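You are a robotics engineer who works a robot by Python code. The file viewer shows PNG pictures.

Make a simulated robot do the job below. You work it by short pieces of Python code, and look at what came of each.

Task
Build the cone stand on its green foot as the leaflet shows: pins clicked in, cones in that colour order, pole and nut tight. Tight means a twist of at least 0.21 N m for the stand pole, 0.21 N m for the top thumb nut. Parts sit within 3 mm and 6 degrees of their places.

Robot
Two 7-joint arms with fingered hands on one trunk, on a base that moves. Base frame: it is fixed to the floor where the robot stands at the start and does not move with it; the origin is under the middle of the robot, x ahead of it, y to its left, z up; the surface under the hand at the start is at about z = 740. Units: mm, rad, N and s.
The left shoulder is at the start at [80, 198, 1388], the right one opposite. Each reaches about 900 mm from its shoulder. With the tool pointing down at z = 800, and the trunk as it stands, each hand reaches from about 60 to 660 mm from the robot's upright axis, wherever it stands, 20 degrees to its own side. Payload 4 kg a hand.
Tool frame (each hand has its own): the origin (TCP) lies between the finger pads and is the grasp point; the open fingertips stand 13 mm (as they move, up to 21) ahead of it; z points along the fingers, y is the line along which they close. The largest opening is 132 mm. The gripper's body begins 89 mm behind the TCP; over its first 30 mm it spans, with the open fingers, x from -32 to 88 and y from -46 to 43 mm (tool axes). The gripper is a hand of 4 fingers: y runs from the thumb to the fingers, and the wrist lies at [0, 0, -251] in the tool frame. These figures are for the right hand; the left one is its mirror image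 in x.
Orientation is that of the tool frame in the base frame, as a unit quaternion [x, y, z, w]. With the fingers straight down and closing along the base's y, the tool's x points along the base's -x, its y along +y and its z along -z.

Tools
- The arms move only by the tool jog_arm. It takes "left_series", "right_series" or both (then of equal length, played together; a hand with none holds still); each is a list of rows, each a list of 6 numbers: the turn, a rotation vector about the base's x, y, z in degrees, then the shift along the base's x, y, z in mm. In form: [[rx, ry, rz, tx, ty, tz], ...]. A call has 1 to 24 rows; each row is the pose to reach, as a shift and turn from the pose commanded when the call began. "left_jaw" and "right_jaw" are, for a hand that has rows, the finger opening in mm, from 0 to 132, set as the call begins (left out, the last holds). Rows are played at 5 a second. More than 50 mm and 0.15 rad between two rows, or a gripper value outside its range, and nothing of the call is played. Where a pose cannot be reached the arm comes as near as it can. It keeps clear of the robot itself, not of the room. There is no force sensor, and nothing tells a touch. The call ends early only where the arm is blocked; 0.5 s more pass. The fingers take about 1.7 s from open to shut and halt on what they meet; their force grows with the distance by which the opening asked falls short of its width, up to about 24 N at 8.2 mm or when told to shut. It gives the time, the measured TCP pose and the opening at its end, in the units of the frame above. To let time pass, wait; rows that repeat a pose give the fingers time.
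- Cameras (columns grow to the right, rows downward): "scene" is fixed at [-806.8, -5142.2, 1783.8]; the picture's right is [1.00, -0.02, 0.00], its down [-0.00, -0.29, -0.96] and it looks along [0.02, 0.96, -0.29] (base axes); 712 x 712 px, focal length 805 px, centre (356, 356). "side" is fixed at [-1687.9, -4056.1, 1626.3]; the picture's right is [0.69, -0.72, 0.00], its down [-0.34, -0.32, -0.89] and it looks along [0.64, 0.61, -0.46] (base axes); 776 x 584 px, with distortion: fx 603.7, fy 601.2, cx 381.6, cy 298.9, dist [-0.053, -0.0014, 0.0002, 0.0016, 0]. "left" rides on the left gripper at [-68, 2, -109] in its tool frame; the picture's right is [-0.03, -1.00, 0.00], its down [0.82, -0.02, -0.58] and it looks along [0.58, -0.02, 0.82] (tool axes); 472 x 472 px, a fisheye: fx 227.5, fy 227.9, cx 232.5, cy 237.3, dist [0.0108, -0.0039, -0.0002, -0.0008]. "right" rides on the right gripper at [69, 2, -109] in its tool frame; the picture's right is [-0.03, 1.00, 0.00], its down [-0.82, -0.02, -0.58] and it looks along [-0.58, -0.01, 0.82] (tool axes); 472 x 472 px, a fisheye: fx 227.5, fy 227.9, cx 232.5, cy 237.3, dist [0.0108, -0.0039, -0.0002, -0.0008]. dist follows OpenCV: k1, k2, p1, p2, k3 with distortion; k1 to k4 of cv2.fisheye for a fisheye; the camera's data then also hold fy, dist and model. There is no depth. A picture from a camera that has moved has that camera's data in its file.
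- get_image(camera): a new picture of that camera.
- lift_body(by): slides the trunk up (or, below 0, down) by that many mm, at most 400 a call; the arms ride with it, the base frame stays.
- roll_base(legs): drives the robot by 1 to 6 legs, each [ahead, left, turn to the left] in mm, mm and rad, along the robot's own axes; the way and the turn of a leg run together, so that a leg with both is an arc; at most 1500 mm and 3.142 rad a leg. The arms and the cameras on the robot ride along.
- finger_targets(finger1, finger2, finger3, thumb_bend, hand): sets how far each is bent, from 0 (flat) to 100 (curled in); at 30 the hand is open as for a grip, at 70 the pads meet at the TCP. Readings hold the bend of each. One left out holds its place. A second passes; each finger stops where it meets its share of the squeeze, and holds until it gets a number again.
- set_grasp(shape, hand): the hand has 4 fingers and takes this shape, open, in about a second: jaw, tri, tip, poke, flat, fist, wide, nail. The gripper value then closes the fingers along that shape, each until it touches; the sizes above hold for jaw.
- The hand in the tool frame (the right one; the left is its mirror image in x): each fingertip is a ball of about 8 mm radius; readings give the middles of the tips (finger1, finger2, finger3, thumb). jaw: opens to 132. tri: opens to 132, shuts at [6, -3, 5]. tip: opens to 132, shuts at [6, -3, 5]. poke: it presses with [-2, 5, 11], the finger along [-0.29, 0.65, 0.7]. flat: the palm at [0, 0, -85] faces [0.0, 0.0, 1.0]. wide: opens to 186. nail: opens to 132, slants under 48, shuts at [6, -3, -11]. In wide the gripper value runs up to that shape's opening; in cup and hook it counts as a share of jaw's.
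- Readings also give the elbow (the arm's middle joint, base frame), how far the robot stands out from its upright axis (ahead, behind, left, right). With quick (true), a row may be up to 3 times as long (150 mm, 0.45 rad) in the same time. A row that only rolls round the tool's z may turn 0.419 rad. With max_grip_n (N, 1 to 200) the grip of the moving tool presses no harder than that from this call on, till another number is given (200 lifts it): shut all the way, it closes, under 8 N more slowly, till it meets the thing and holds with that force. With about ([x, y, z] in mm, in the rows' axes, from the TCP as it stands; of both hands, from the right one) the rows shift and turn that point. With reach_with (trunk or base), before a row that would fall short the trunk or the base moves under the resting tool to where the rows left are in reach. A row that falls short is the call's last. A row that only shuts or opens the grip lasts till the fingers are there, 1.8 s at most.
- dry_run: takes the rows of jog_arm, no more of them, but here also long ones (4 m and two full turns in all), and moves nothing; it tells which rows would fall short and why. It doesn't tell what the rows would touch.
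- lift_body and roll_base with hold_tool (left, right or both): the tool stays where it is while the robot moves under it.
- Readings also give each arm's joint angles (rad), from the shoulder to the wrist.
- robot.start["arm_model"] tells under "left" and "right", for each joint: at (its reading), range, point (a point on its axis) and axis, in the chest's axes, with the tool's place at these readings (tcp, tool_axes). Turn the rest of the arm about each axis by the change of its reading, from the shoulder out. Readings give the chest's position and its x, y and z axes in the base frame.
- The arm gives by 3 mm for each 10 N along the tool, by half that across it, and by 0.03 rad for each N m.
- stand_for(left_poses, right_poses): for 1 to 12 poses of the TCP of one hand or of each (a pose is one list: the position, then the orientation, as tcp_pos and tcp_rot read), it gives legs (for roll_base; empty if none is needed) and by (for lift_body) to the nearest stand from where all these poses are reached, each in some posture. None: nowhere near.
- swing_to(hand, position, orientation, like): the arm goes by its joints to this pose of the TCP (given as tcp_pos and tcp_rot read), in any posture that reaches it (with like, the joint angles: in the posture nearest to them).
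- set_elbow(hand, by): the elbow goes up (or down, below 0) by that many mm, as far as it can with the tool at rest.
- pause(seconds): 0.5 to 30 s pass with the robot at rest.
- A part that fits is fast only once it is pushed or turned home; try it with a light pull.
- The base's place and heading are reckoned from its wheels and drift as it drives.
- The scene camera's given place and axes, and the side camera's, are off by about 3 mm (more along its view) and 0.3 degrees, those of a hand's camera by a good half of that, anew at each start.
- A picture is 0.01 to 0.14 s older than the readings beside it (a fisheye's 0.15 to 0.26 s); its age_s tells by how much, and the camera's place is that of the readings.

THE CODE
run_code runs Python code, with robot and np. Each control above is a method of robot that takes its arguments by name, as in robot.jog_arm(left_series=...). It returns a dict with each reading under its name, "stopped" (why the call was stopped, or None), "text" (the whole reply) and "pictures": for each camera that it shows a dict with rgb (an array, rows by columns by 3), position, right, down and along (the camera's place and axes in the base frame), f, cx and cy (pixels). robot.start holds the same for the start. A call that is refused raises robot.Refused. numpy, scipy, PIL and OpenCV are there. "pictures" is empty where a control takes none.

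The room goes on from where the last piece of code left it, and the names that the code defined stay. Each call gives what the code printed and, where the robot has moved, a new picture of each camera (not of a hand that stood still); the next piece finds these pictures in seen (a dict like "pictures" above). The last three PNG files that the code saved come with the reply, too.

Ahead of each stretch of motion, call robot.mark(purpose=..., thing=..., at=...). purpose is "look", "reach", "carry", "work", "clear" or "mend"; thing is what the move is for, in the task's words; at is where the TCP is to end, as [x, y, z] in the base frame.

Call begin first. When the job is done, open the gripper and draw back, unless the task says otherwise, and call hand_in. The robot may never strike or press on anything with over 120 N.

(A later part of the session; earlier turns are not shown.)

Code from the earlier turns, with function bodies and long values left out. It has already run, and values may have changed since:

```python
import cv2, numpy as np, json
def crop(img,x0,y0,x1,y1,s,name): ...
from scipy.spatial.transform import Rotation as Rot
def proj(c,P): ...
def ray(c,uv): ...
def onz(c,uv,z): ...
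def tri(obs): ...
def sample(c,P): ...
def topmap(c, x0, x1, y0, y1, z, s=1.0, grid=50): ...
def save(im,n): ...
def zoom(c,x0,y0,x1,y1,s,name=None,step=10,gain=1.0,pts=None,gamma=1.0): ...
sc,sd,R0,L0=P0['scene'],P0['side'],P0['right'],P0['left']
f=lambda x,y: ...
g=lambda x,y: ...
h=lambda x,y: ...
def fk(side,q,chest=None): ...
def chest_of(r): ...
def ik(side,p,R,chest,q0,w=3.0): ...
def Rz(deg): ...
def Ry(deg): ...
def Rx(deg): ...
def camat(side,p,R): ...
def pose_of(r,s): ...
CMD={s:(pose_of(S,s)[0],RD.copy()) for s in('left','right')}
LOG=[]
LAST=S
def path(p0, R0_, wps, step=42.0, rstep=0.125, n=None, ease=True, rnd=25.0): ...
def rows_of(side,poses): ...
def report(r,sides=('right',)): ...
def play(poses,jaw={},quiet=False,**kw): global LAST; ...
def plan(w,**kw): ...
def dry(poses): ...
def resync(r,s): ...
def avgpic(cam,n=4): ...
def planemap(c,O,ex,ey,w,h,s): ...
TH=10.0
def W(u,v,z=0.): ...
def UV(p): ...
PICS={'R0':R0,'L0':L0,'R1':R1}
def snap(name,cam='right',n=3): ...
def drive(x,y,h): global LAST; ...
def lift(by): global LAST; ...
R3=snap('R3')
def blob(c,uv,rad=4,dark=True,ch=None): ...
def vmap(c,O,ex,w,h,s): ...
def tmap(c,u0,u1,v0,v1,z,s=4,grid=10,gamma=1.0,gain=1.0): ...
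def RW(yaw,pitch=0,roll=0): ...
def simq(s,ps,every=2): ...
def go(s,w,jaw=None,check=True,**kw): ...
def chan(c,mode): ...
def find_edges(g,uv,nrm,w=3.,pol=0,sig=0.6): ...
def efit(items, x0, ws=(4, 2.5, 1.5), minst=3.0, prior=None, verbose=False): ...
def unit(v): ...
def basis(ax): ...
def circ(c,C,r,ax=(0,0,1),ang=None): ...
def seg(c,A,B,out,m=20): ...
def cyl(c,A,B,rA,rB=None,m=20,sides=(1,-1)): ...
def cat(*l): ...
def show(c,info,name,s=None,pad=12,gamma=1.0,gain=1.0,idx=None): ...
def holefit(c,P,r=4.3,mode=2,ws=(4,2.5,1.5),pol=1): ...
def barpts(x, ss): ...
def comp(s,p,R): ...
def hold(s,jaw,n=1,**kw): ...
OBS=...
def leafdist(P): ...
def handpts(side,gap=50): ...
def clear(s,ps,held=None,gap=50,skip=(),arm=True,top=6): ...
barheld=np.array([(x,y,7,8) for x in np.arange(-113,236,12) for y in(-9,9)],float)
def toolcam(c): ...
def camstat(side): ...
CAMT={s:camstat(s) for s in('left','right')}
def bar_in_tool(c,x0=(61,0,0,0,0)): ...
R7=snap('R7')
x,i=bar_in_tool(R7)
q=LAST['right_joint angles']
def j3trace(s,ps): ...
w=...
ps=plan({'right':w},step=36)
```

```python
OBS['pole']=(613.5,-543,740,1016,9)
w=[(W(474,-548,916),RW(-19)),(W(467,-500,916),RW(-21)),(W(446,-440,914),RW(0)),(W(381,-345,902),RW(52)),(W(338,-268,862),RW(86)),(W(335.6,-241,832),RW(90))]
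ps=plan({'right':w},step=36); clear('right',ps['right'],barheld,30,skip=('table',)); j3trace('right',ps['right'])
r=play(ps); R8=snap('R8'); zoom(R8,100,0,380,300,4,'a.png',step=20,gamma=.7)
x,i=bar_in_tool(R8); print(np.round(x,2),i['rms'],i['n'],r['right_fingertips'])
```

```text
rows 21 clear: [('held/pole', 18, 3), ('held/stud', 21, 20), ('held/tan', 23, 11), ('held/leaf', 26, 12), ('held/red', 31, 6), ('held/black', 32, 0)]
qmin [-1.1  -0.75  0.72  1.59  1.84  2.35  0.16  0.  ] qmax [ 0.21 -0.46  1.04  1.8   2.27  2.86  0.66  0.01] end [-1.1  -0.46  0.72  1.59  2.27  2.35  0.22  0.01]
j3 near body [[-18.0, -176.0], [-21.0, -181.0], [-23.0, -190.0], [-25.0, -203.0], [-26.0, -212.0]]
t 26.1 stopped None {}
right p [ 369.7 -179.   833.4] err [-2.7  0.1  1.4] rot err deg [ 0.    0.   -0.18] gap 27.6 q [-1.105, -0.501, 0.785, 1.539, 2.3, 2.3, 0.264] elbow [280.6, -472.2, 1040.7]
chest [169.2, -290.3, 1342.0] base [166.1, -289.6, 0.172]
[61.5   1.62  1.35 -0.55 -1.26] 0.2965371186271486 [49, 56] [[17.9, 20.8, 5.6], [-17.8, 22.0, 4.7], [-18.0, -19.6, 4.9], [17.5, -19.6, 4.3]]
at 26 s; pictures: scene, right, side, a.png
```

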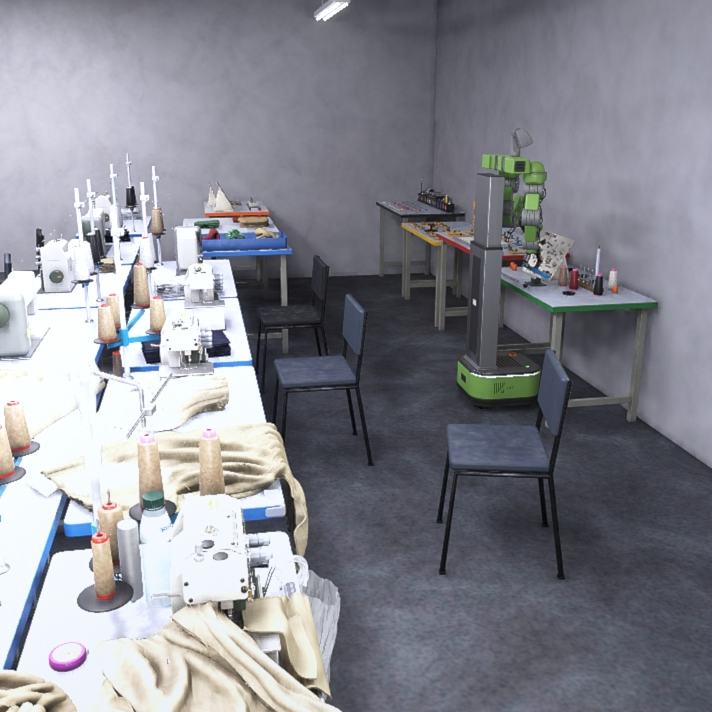

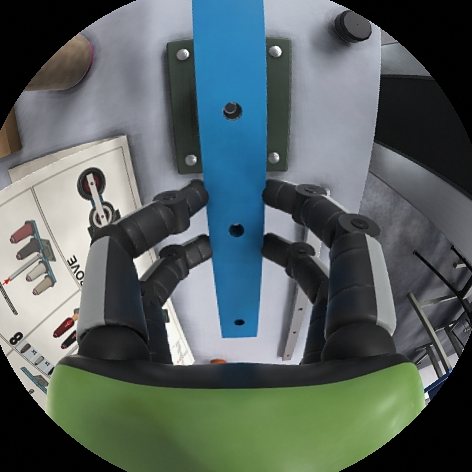

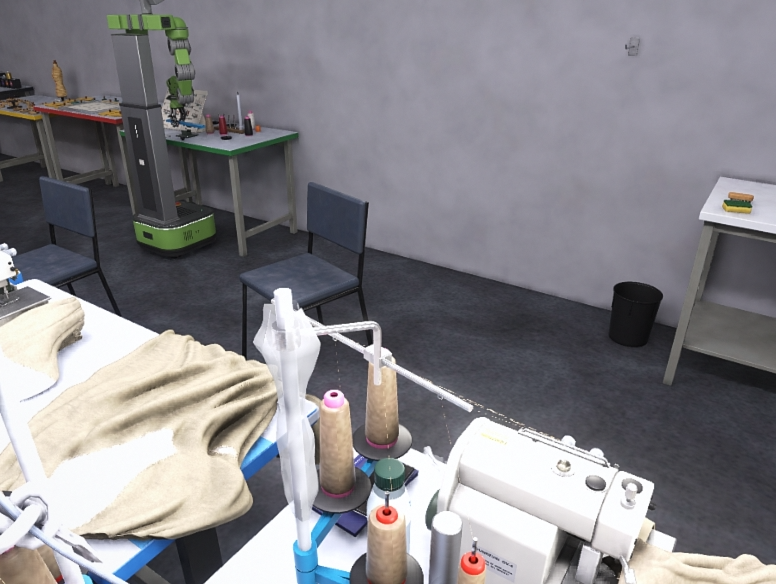

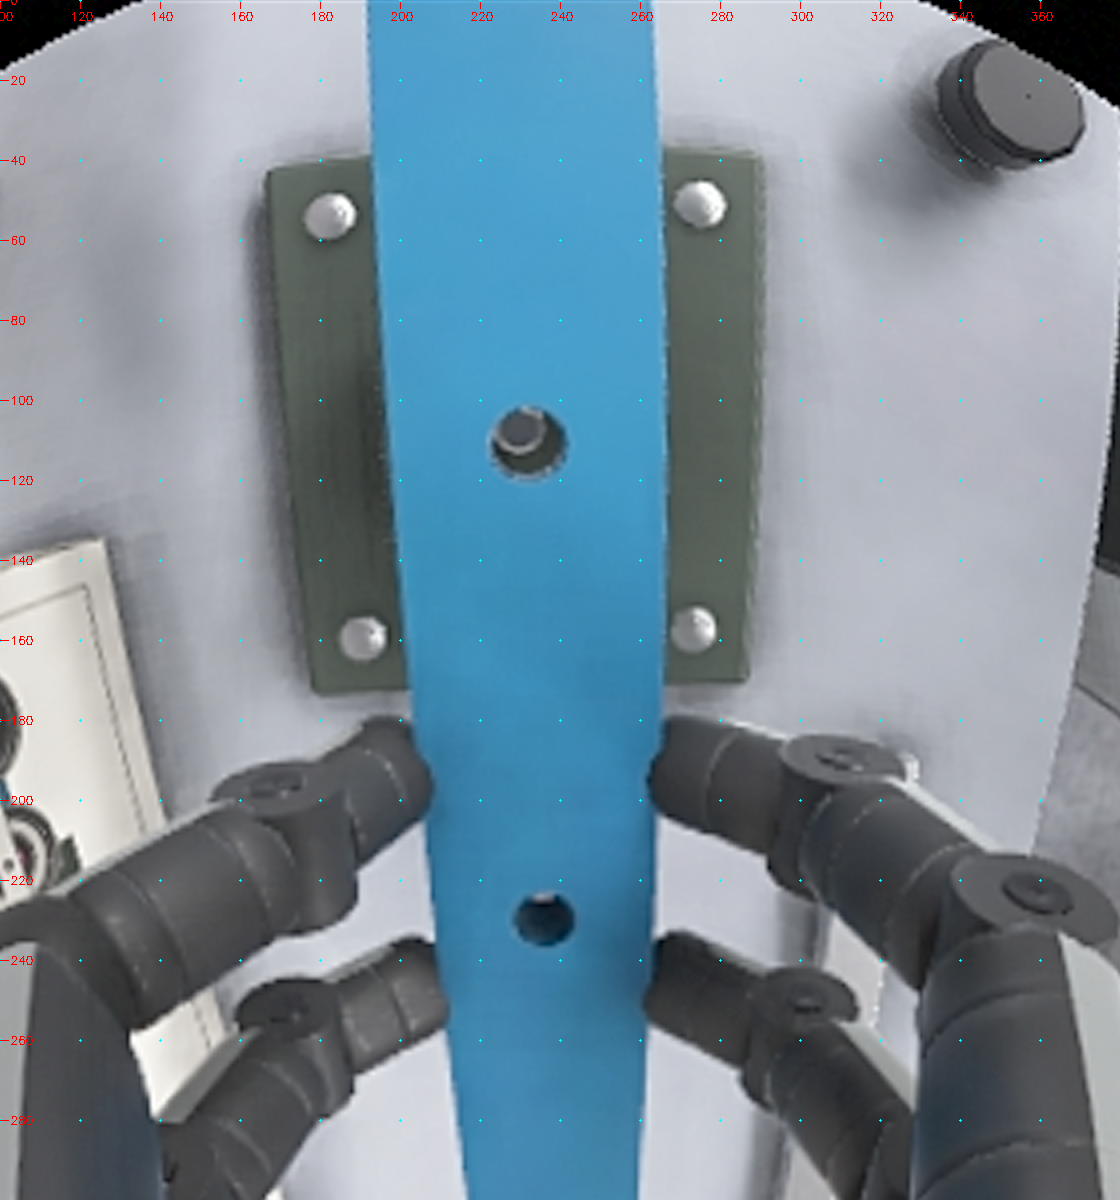

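```python
def best_pose(c):
    # fuse TCP reading and camera reading into one tool pose
    s=c['side']; p1,R1_=pose_of(c['rd'],s); t,M=CAMT[s]
    R2_=np.array([c['right'],c['down'],c['along']]).T@M.T; R=Rot.from_matrix(np.array([R1_,R2_])).mean().as_matrix()
    return 0.5*(p1+c['position']-R@t),R
def fused(c):
    p,R=best_pose(c); t,M=CAMT[c['side']]; d=dict(c); d['position']=p+R@t; A=R@M; d['right'],d['down'],d['along']=A[:,0],A[:,1],A[:,2]; d['tp'],d['tR']=p,R; return d
def footfit(c,x0=(335.6,-302.1,748.5,0),use=(0,1,2,3),ws=(4,2.5,1.5)):
    bo=np.array([(-36,-46),(-36,46),(36,-46),(36,46)],float)
    def f(x): return cat(*[circ(c,W(*x[:3])+Rz(TH+x[3])@np.r_[bo[k],0],x[4],ang=np.arange(0,360,15)) for k in use])
    return efit([(c,f,None,-1)],list(x0)+[5],ws=ws)
c=fused(R8); xf,i=footfit(c); print(np.round(xf,2),i['rms'],i['n']); show(c,i,'a.png')
for z in(795,):
    uv,rr,e=holefit(c,onz(c,(229.7,107.5),z),r=3.6,mode=None,ws=(1.5,1),pol=-1); print(uv,rr,e,np.round(UV(onz(c,uv,z)),2))
x,i=bar_in_tool(R8); d=c['tR']@Rz(x[3])@Ry(x[4])@[1,0,0]; ht=c['tp']+c['tR']@x[:3]
print('hole top',np.round(UV(ht),2),'dir',np.round(UV(d),4),'tool',np.round(UV(c['tp']),1))
zoom(R8,216,96,248,126,28,'b.png',step=5,gamma=.6)
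zoom(R8,325,0,385,55,16,'c.png',step=10,gamma=.5)
```

```text
[ 3.3323e+02 -3.0222e+02  7.4909e+02 -1.0000e-01  4.8900e+00] 0.16272777093330665 [96]
[229.72812826 107.08221819] 4.003364209550539 0.1281441543964748 [ 333.11 -302.17  795.  ]
hole top [ 331.69 -301.85  831.6 ] dir [ 0.006  -0.9997 -0.0219] tool [ 333.5 -240.4  832.9]
at 26 s; pictures: a.png, b.png, c.png
```

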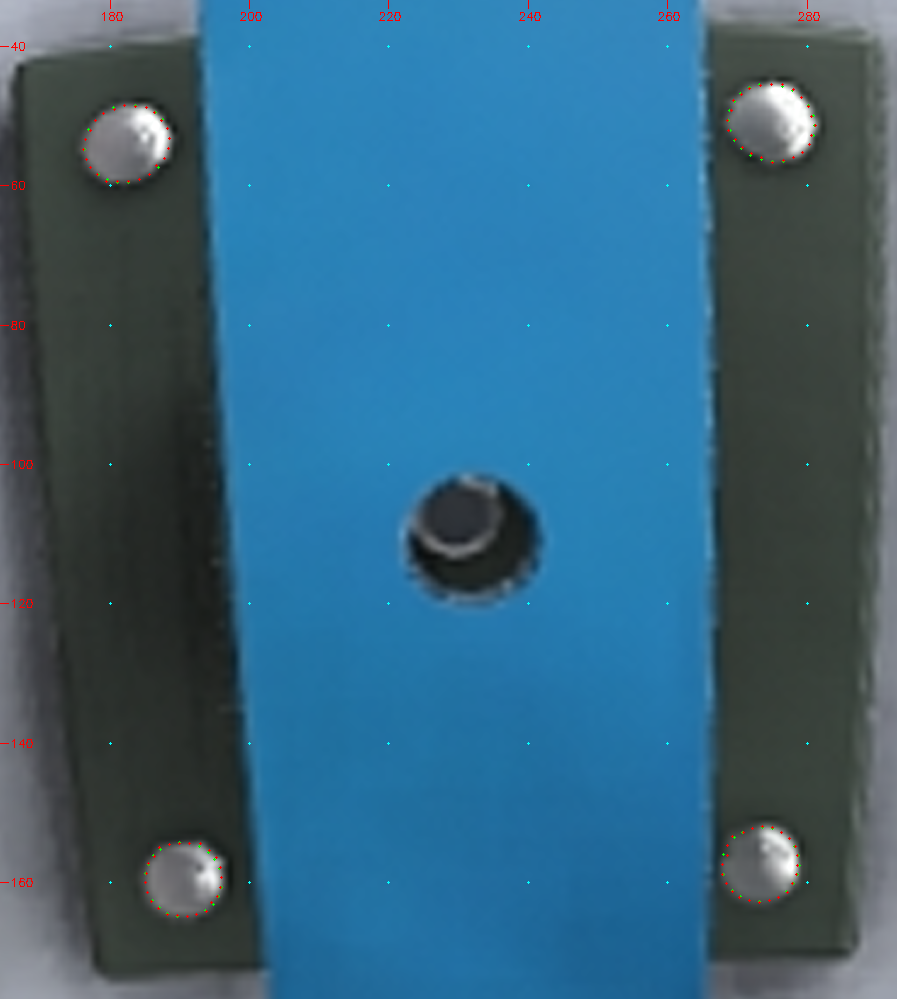

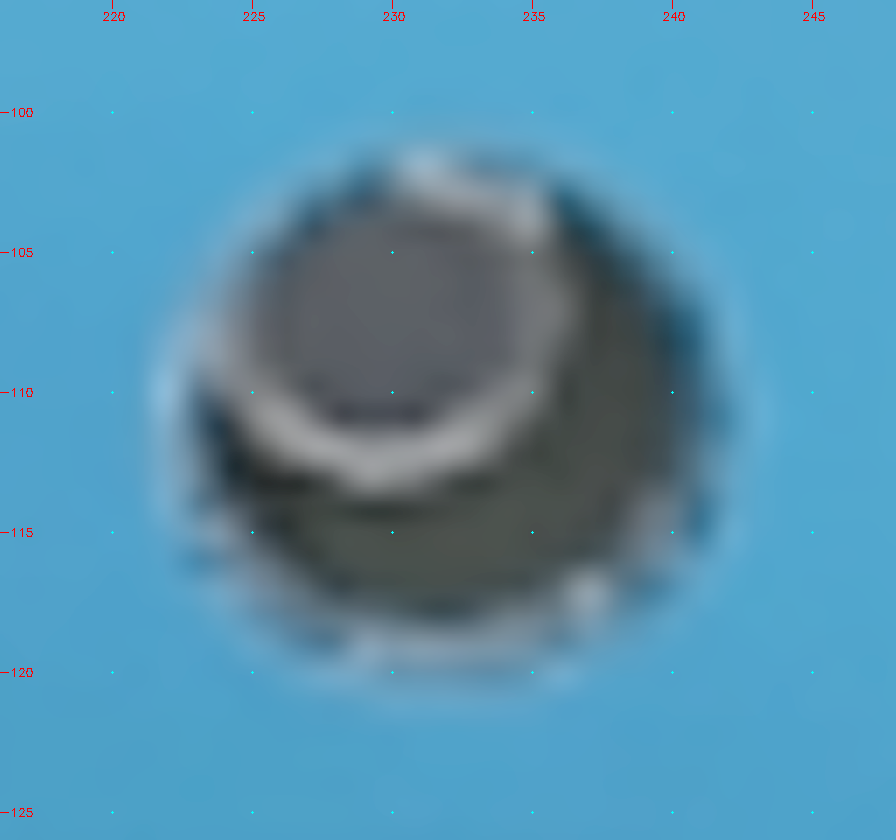

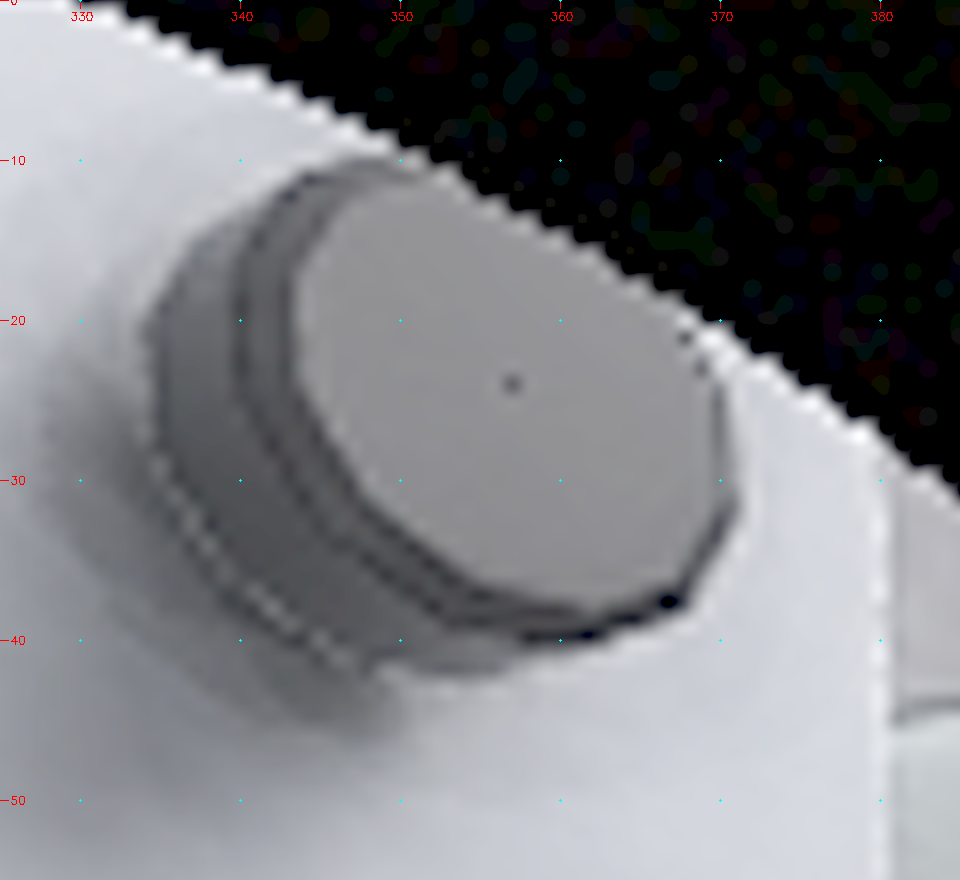

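```python
def align(s,c,now,des,dR=np.eye(3)):
    pc,Rc=CMD[s]; return (pc+(np.asarray(des)-now)+(np.eye(3)-dR)@(np.asarray(now)-c['tp']),dR@Rc)
def rotto(a,b):
    a=unit(a);b=unit(b); ax=np.cross(a,b); s=np.linalg.norm(ax); return Rot.from_rotvec(ax/max(s,1e-12)*np.arctan2(s,a@b)).as_matrix()
dR=rotto(d,W(-0.0017,-1,-0.003))
r=go('right',[align('right',c,ht,W(333.15,-302.2,814),dR)],step=8,check=False)
def barcheck(nm):
    c=fused(snap(nm)); xf,i=footfit(c,(333.2,-302.2,749,0),ws=(5,3,1.5)); print('foot',np.round(xf,2),round(i['rms'],2),i['n'])
    x,i=bar_in_tool(PICS[nm],(61.5,1.6,1.3,-.5,-1.2)); d=c['tR']@Rz(x[3])@Ry(x[4])@[1,0,0]; ht=c['tp']+c['tR']@x[:3]
    print('bar',np.round(x,2),round(i['rms'],2),'hole top',np.round(UV(ht),2),'dir',np.round(UV(d),4))
    a=zoom(c,212,92,252,130,16,step=5,gamma=.6); b=zoom(c,140,10,320,210,3.04,step=20,gamma=.7); save(np.hstack([a[:600],b[:600]]),'a.png'); return c,ht,d,xf
c,ht,d,xf=barcheck('R9')
```

```text
t 27.3 stopped None {}
right p [ 371.6 -179.1  814.5] err [-2.7 -0.   1.3] rot err deg [-0.15  0.16  0.09] gap 27.6 q [-1.105, -0.464, 0.738, 1.503, 2.325, 2.253, 0.297] elbow [286.1, -465.6, 1039.7]
chest [169.3, -290.0, 1342.0] base [166.1, -289.6, 0.172]
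UV [ 334.9 -240.9  814.5] tips [[17.9, 20.8, 5.6], [-17.8, 22.0, 4.7], [-18.0, -19.6, 4.9], [17.5, -19.6, 4.3]] bend [62.0, 62.0, 63.0, 62.0]
foot [ 3.3361e+02 -3.0198e+02  7.4730e+02  9.0000e-02  4.8800e+00] 0.2 [96]
bar [61.84  1.61  1.15 -0.55 -1.29] 0.36 hole top [ 333.7  -302.27  814.79] dir [ 0.0029 -1.     -0.0015]
at 27 s; pictures: scene, right, side, a.png
```

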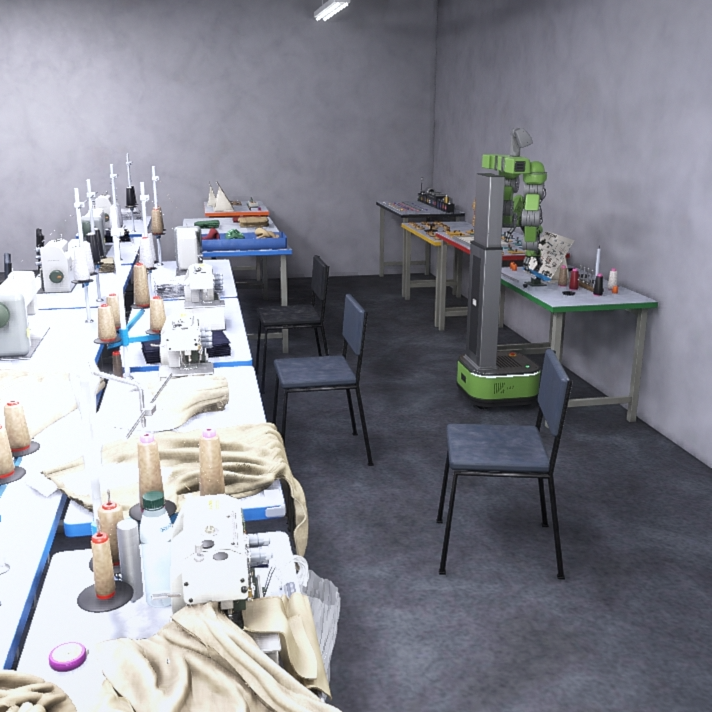

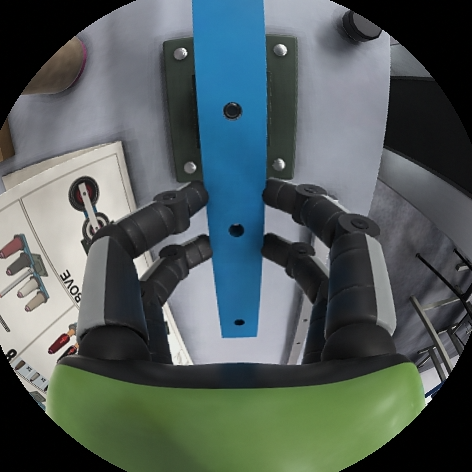

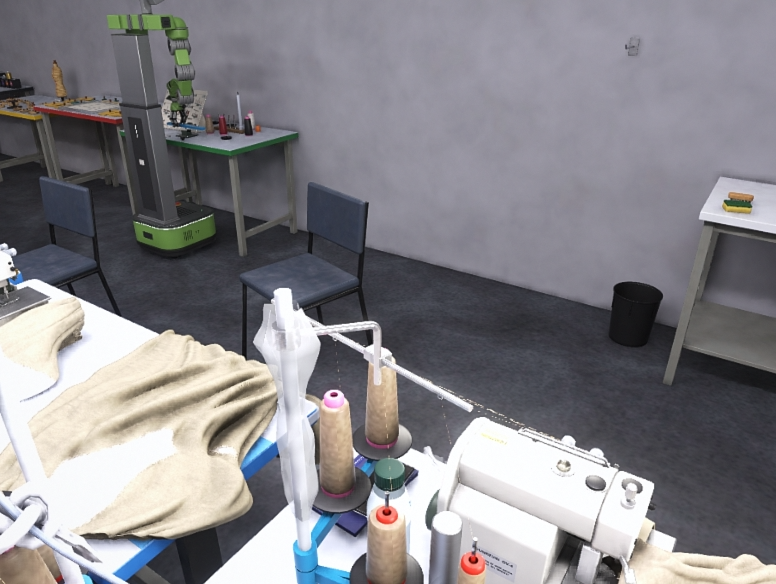

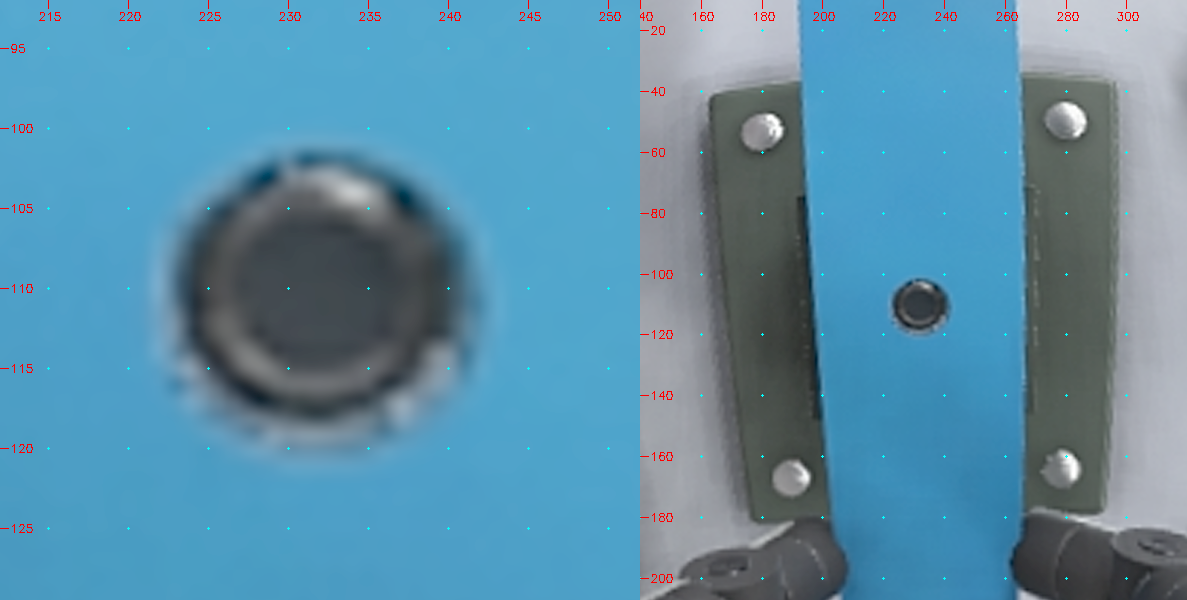

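```python
r=go('right',[align('right',c,ht,W(333.6,-302.1,785))],step=6,check=False)
c,ht,d,xf=barcheck('R10')
```

```text
t 29.0 stopped None {}
right p [ 371.8 -178.7  784.1] err [-2.4  0.2  0.7] rot err deg [-0.08  0.25  0.09] gap 27.6 q [-1.107, -0.424, 0.649, 1.475, 2.402, 2.129, 0.375] elbow [281.2, -469.4, 1030.7]
chest [169.3, -290.1, 1342.0] base [166.1, -289.6, 0.172]
UV [ 335.1 -240.5  784.1] tips [[17.9, 20.8, 5.6], [-17.8, 21.8, 4.4], [-18.0, -19.6, 4.9], [18.0, -20.6, 5.6]] bend [62.0, 62.0, 63.0, 62.0]
foot [ 3.3370e+02 -3.0208e+02  7.4807e+02  2.0000e-02  4.9000e+00] 0.43 [91]
bar [61.44  1.5   0.98 -0.56 -1.08] 0.26 hole top [ 333.74 -301.59  784.7 ] dir [ 0.004  -1.      0.0017]
at 29 s; pictures: scene, right, side, a.png
```

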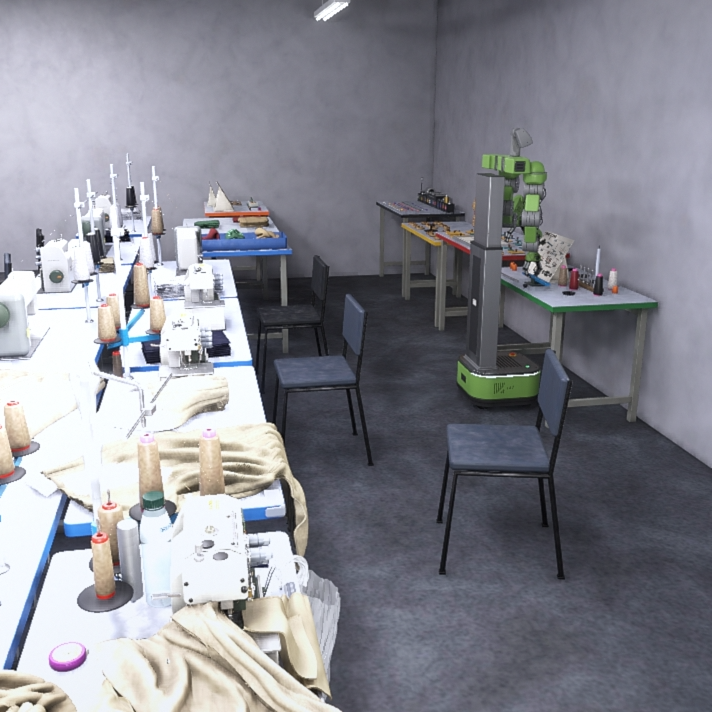

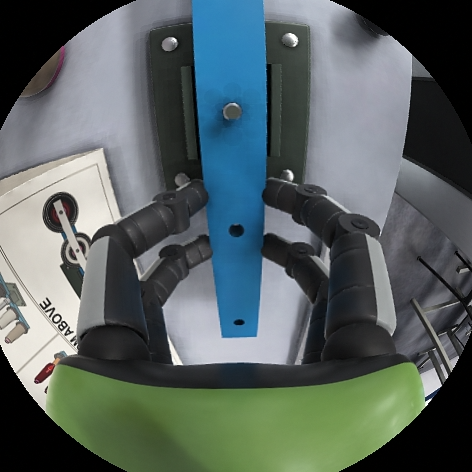

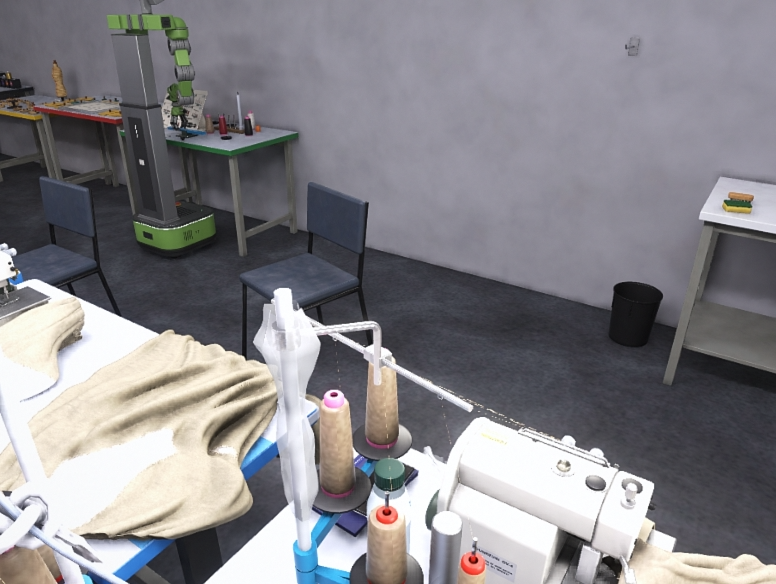

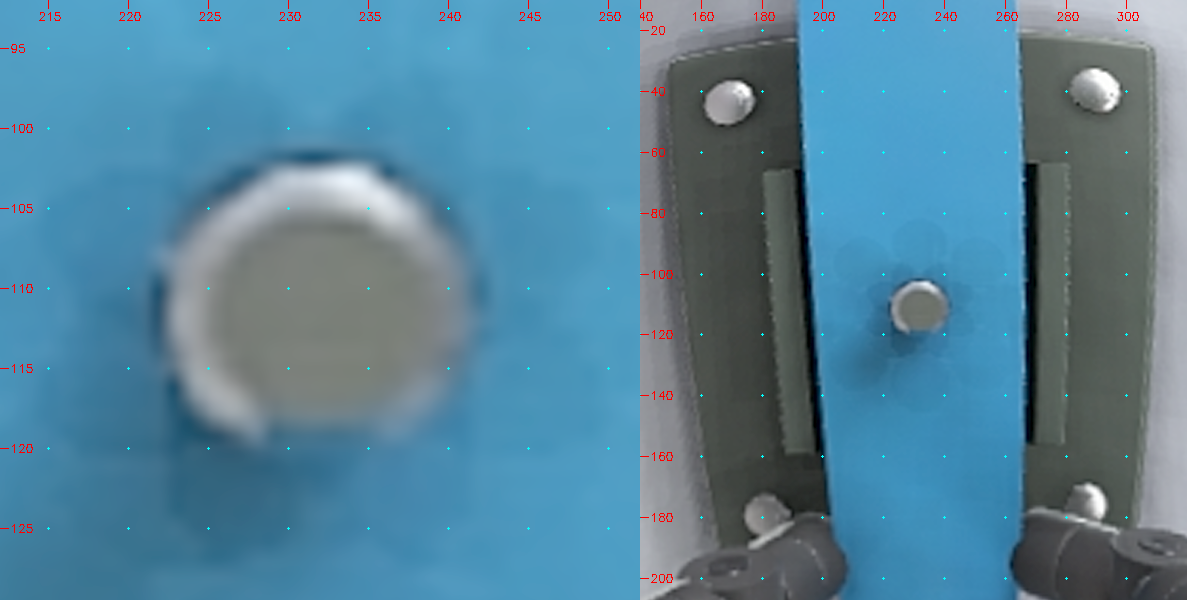

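```python
r=go('right',[(CMD['right'][0]-[0,0,2.5],CMD['right'][1])],step=6,check=False)
c,ht,d,xf=barcheck('R11')
```

```text
t 29.5 stopped None {}
right p [ 371.6 -178.   783.3] err [-2.6  0.9  2.4] rot err deg [-0.15  0.16  0.09] gap 27.9 q [-1.105, -0.419, 0.646, 1.47, 2.403, 2.126, 0.377] elbow [282.5, -467.5, 1032.1]
chest [168.8, -290.1, 1342.1] base [166.1, -289.6, 0.172]
UV [ 335.  -239.8  783.3] tips [[17.9, 20.9, 3.7], [-17.8, 21.8, 4.4], [-18.0, -19.6, 4.9], [17.8, -20.3, 4.2]] bend [62.0, 62.0, 63.0, 62.0]
foot [ 3.3390e+02 -3.0218e+02  7.4932e+02  2.0000e-02  4.9100e+00] 0.37 [90]
bar [61.67  1.61  0.45 -0.51 -0.75] 0.36 hole top [ 333.4  -301.84  784.88] dir [ 0.0023 -1.      0.0092]
at 29 s; pictures: scene, side, a.png
```

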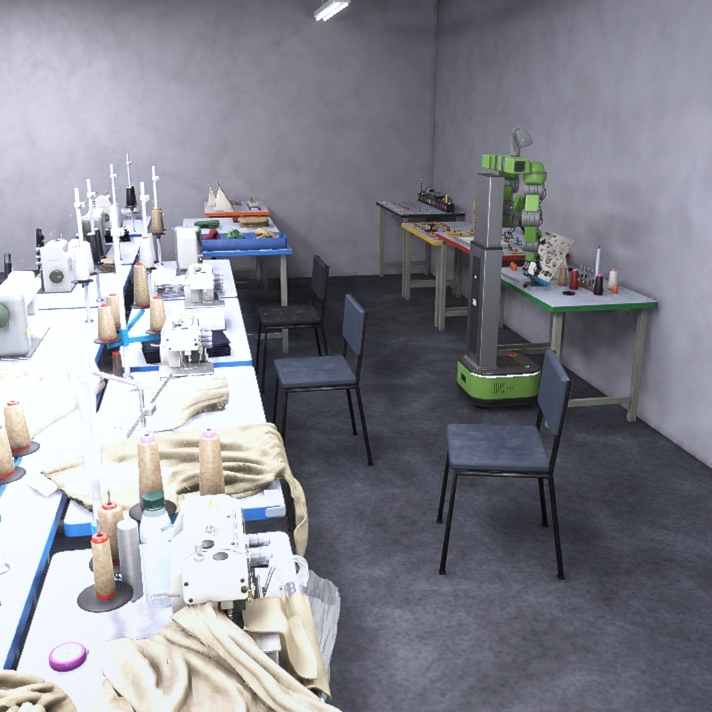

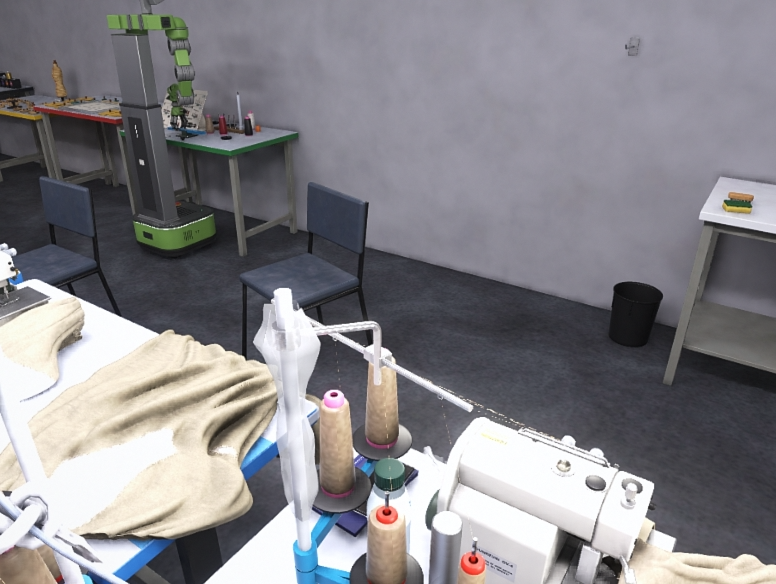

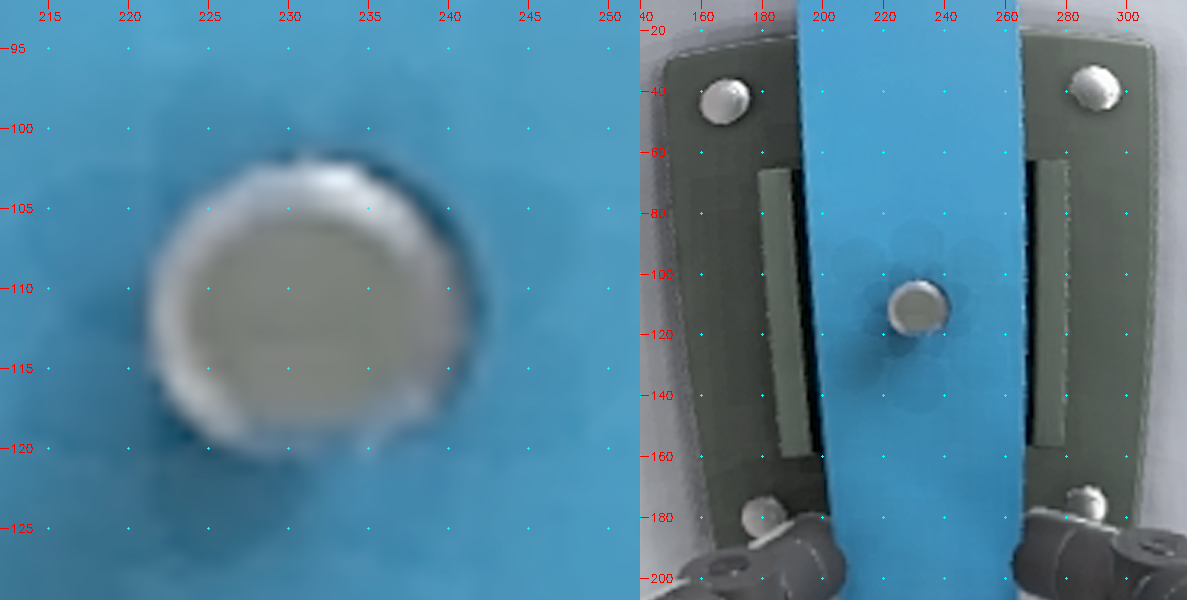

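```python
robot.mark(purpose='clear',thing='blue bar',at=W(335,-240,870).tolist())
r=hold('right',56)
print(r['trunk travel left (down, up)'])
r=lift(80)
def shape(s,sh):
    global LAST
    r=robot.set_grasp(shape=sh,hand=s); LAST=r; r['cmd']=dict(CMD); LOG.append(r); print(sh,r[s+'_finger_gap'],r[s+'_fingertips'],r[s+'_bend']); return r
robot.mark(purpose='reach',thing='stand pole',at=W(613,-543,965).tolist())
r=shape('right','tri')
R12=snap('R12'); zoom(R12,0,0,472,472,2.4,'a.png',step=0,gamma=.7)
```

```text
t 30.8 stopped None {}
right p [ 373.  -177.8  782. ] err [-1.2  1.1  1.1] rot err deg [-0.31  0.15  0.09] gap 55.7 q [-1.105, -0.417, 0.642, 1.468, 2.405, 2.121, 0.377] elbow [282.7, -467.0, 1031.5]
chest [169.2, -290.1, 1342.0] base [166.1, -289.6, 0.172]
tips [[17.8, 35.9, 4.4], [-18.8, 35.0, 5.3], [-17.6, -35.9, 4.9], [18.2, -35.2, 5.3]] bend [53.0, 53.0, 53.0, 53.0]
[-750.0, 90.0]
t 32.3 stopped None {}
left p [ 353.   231.  1022.7] err [ 0.8  1.6 -3.3] rot err deg [0.06 0.25 0.05] gap 131.7 q [0.981, -0.628, 1.415, 1.182, 2.087, 2.587, -2.037] elbow [235.1, -37.8, 1190.2]
right p [ 371.4 -178.1  861.3] err [-2.8  0.8  1.5] rot err deg [-0.31  0.15  0.09] gap 55.7 q [-1.107, -0.424, 0.654, 1.461, 2.405, 2.121, 0.38] elbow [285.1, -470.3, 1112.2]
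chest [169.2, -289.0, 1420.9] base [166.1, -289.6, 0.172]
tri 124.3 [[18.2, 74.5, 5.1], [-17.8, 73.7, 5.3], [-18.0, -73.6, 4.6], [18.9, -71.9, 5.7]] [30.0, 30.0, 30.0, 33.0]
at 33 s; pictures: scene, right, left, side, a.png
```

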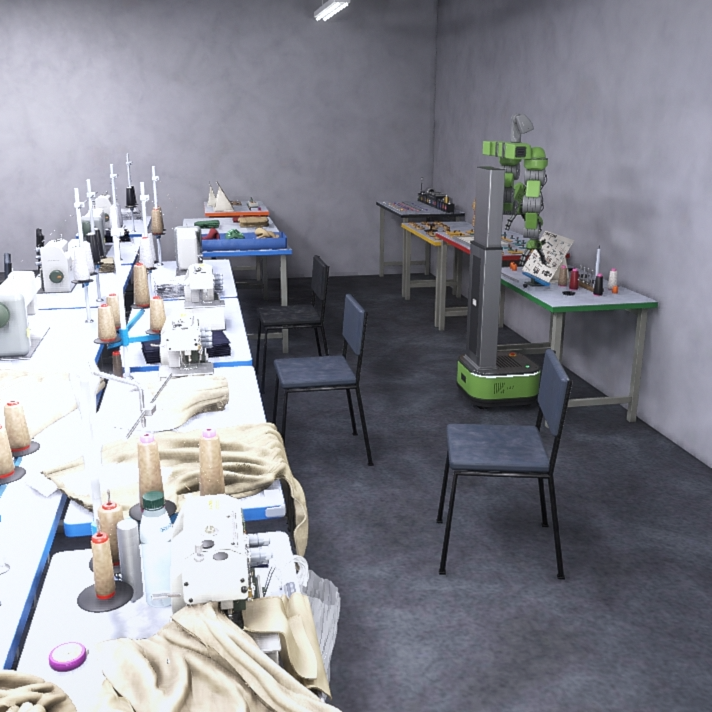

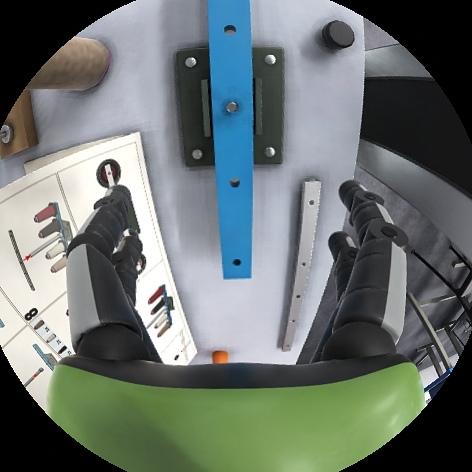

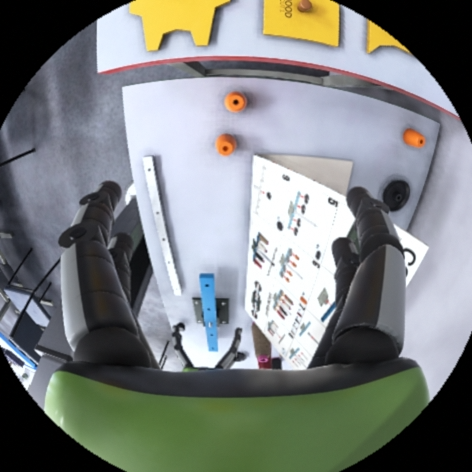

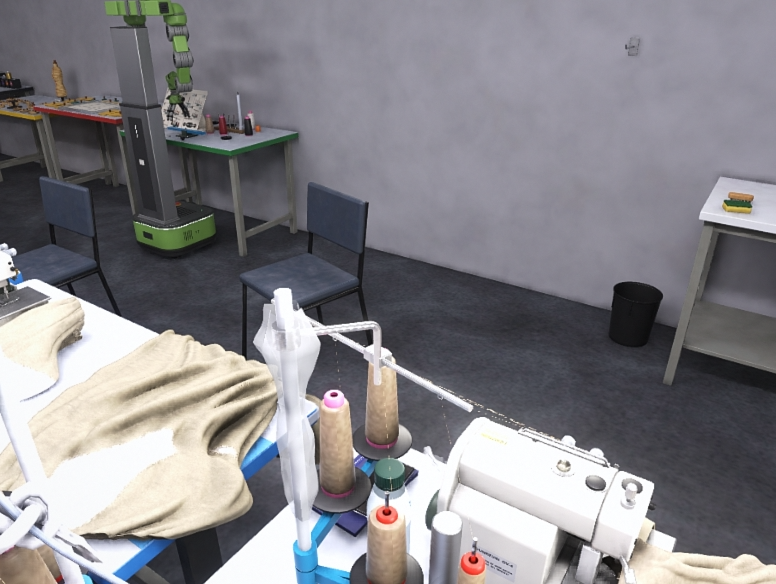

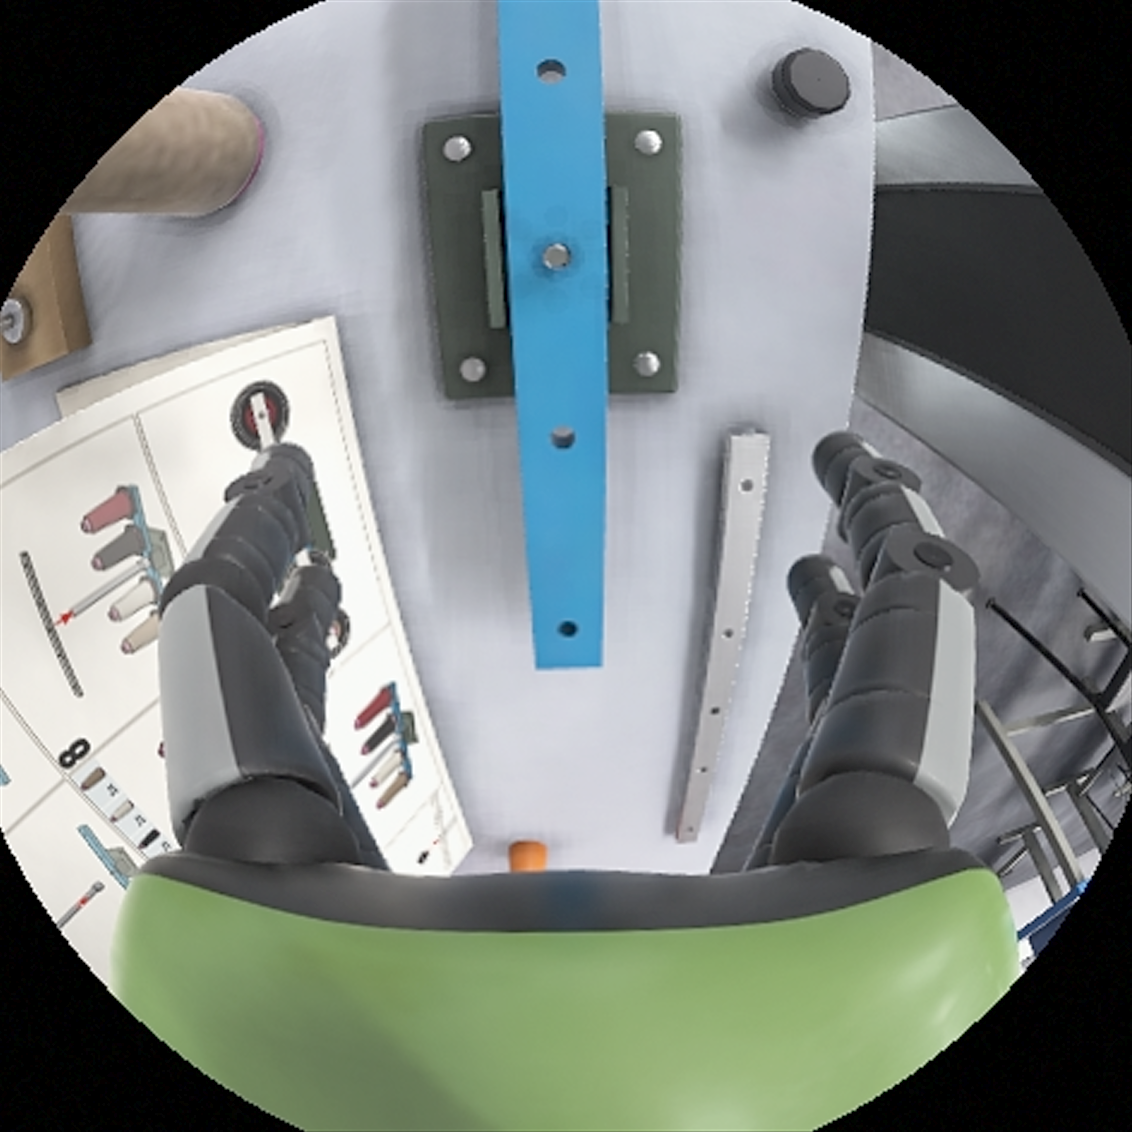

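```python
c=fused(R12); xf,i=footfit(c,(333.5,-302.1,748.5,0)); print(np.round(xf,2),i['rms'])
def standfit(c,x0=(333.6,-302.1,784.3,0),ss=(-155,-65,65,155),edges=(-170,170),ws=(4,2.5,1.5),fixz=False):
    def geo(x): return W(x[0],x[1],x0[2] if fixz else x[2]),Rz(TH+x[3])@[0,1,0],Rz(TH+x[3])@[1,0,0]
    def f(x):
        o,d,l=geo(x); return cat(*[circ(c,o+s*d,4.35,ang=np.arange(0,360,15)) for s in ss])
    def g(x):
        o,d,l=geo(x); return cat(*[seg(c,o+edges[0]*d+sg*16*l,o+edges[1]*d+sg*16*l,sg*l,40) for sg in(1,-1)])
    it=[(c,g,(-1,0,1),-1)]+([(c,f,(-1,0,1),1)] if len(ss) else [])
    return efit(it,x0,ws=ws,prior=lambda x:(x-np.array(x0))*0.02)
x,i=standfit(c,ss=(-65,65,155),edges=(-90,170)); print('bar',np.round(x,2),i['rms'])
OBS['barL']=(333.6,-147,770,785,17); OBS['barR']=(333.6,-457,770,785,17)
w=[(W(345,-300,915),RW(90)),(W(450,-430,1010),RW(90)),(W(545,-505,1045),RW(90)),(W(610.5,-537,1045),RW(90))]
ps=plan({'right':w}); clear('right',ps['right'],None,100); j3trace('right',ps['right'])
r=go('right',w,jaw=36)
R13=snap('R13'); zoom(R13,60,60,420,380,3.2,'a.png',step=20,gamma=.7)
```

```text
[ 3.3321e+02 -3.0183e+02  7.4891e+02 -3.0000e-02  4.8600e+00] 0.22522507820969564
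bar [ 3.3284e+02 -3.0160e+02  7.8412e+02 -1.2000e-01] 0.17143762503299637
rows 13 clear: [('hand/pole', 16, 10), ('hand/tan', 64, 3), ('hand/footblock', 78, 0), ('hand/stud', 81, 0), ('hand/leaf', 84, 0), ('hand/barL', 101, 0)]
qmin [-1.06 -0.89  0.69  0.85  2.08  2.15 -1.09  0.01] qmax [ 0.06 -0.27  1.5   1.68  2.39  2.6   0.31  0.02] end [ 0.06 -0.27  1.37  0.85  2.12  2.55 -1.09  0.01]
j3 near body [[-41.0, -215.0], [-29.0, -204.0]]
t 36.4 stopped None {}
right p [ 693.3 -422.1 1047.7] err [-1.2  0.7  2.7] rot err deg [-0.12  0.4  -0.02] gap 36.0 q [0.051, -0.281, 1.388, 0.86, 2.082, 2.592, -1.112] elbow [399.0, -459.5, 1216.2]
chest [170.7, -290.4, 1420.7] base [166.1, -289.6, 0.172]
UV [ 609.5 -536.1 1047.7] tips [[17.7, 25.3, 4.8], [-17.5, 26.2, 4.8], [-18.3, -25.1, 5.1], [18.6, -25.9, 4.4]] bend [59.0, 59.0, 59.0, 59.0]
at 36 s; pictures: scene, right, side, a.png
```

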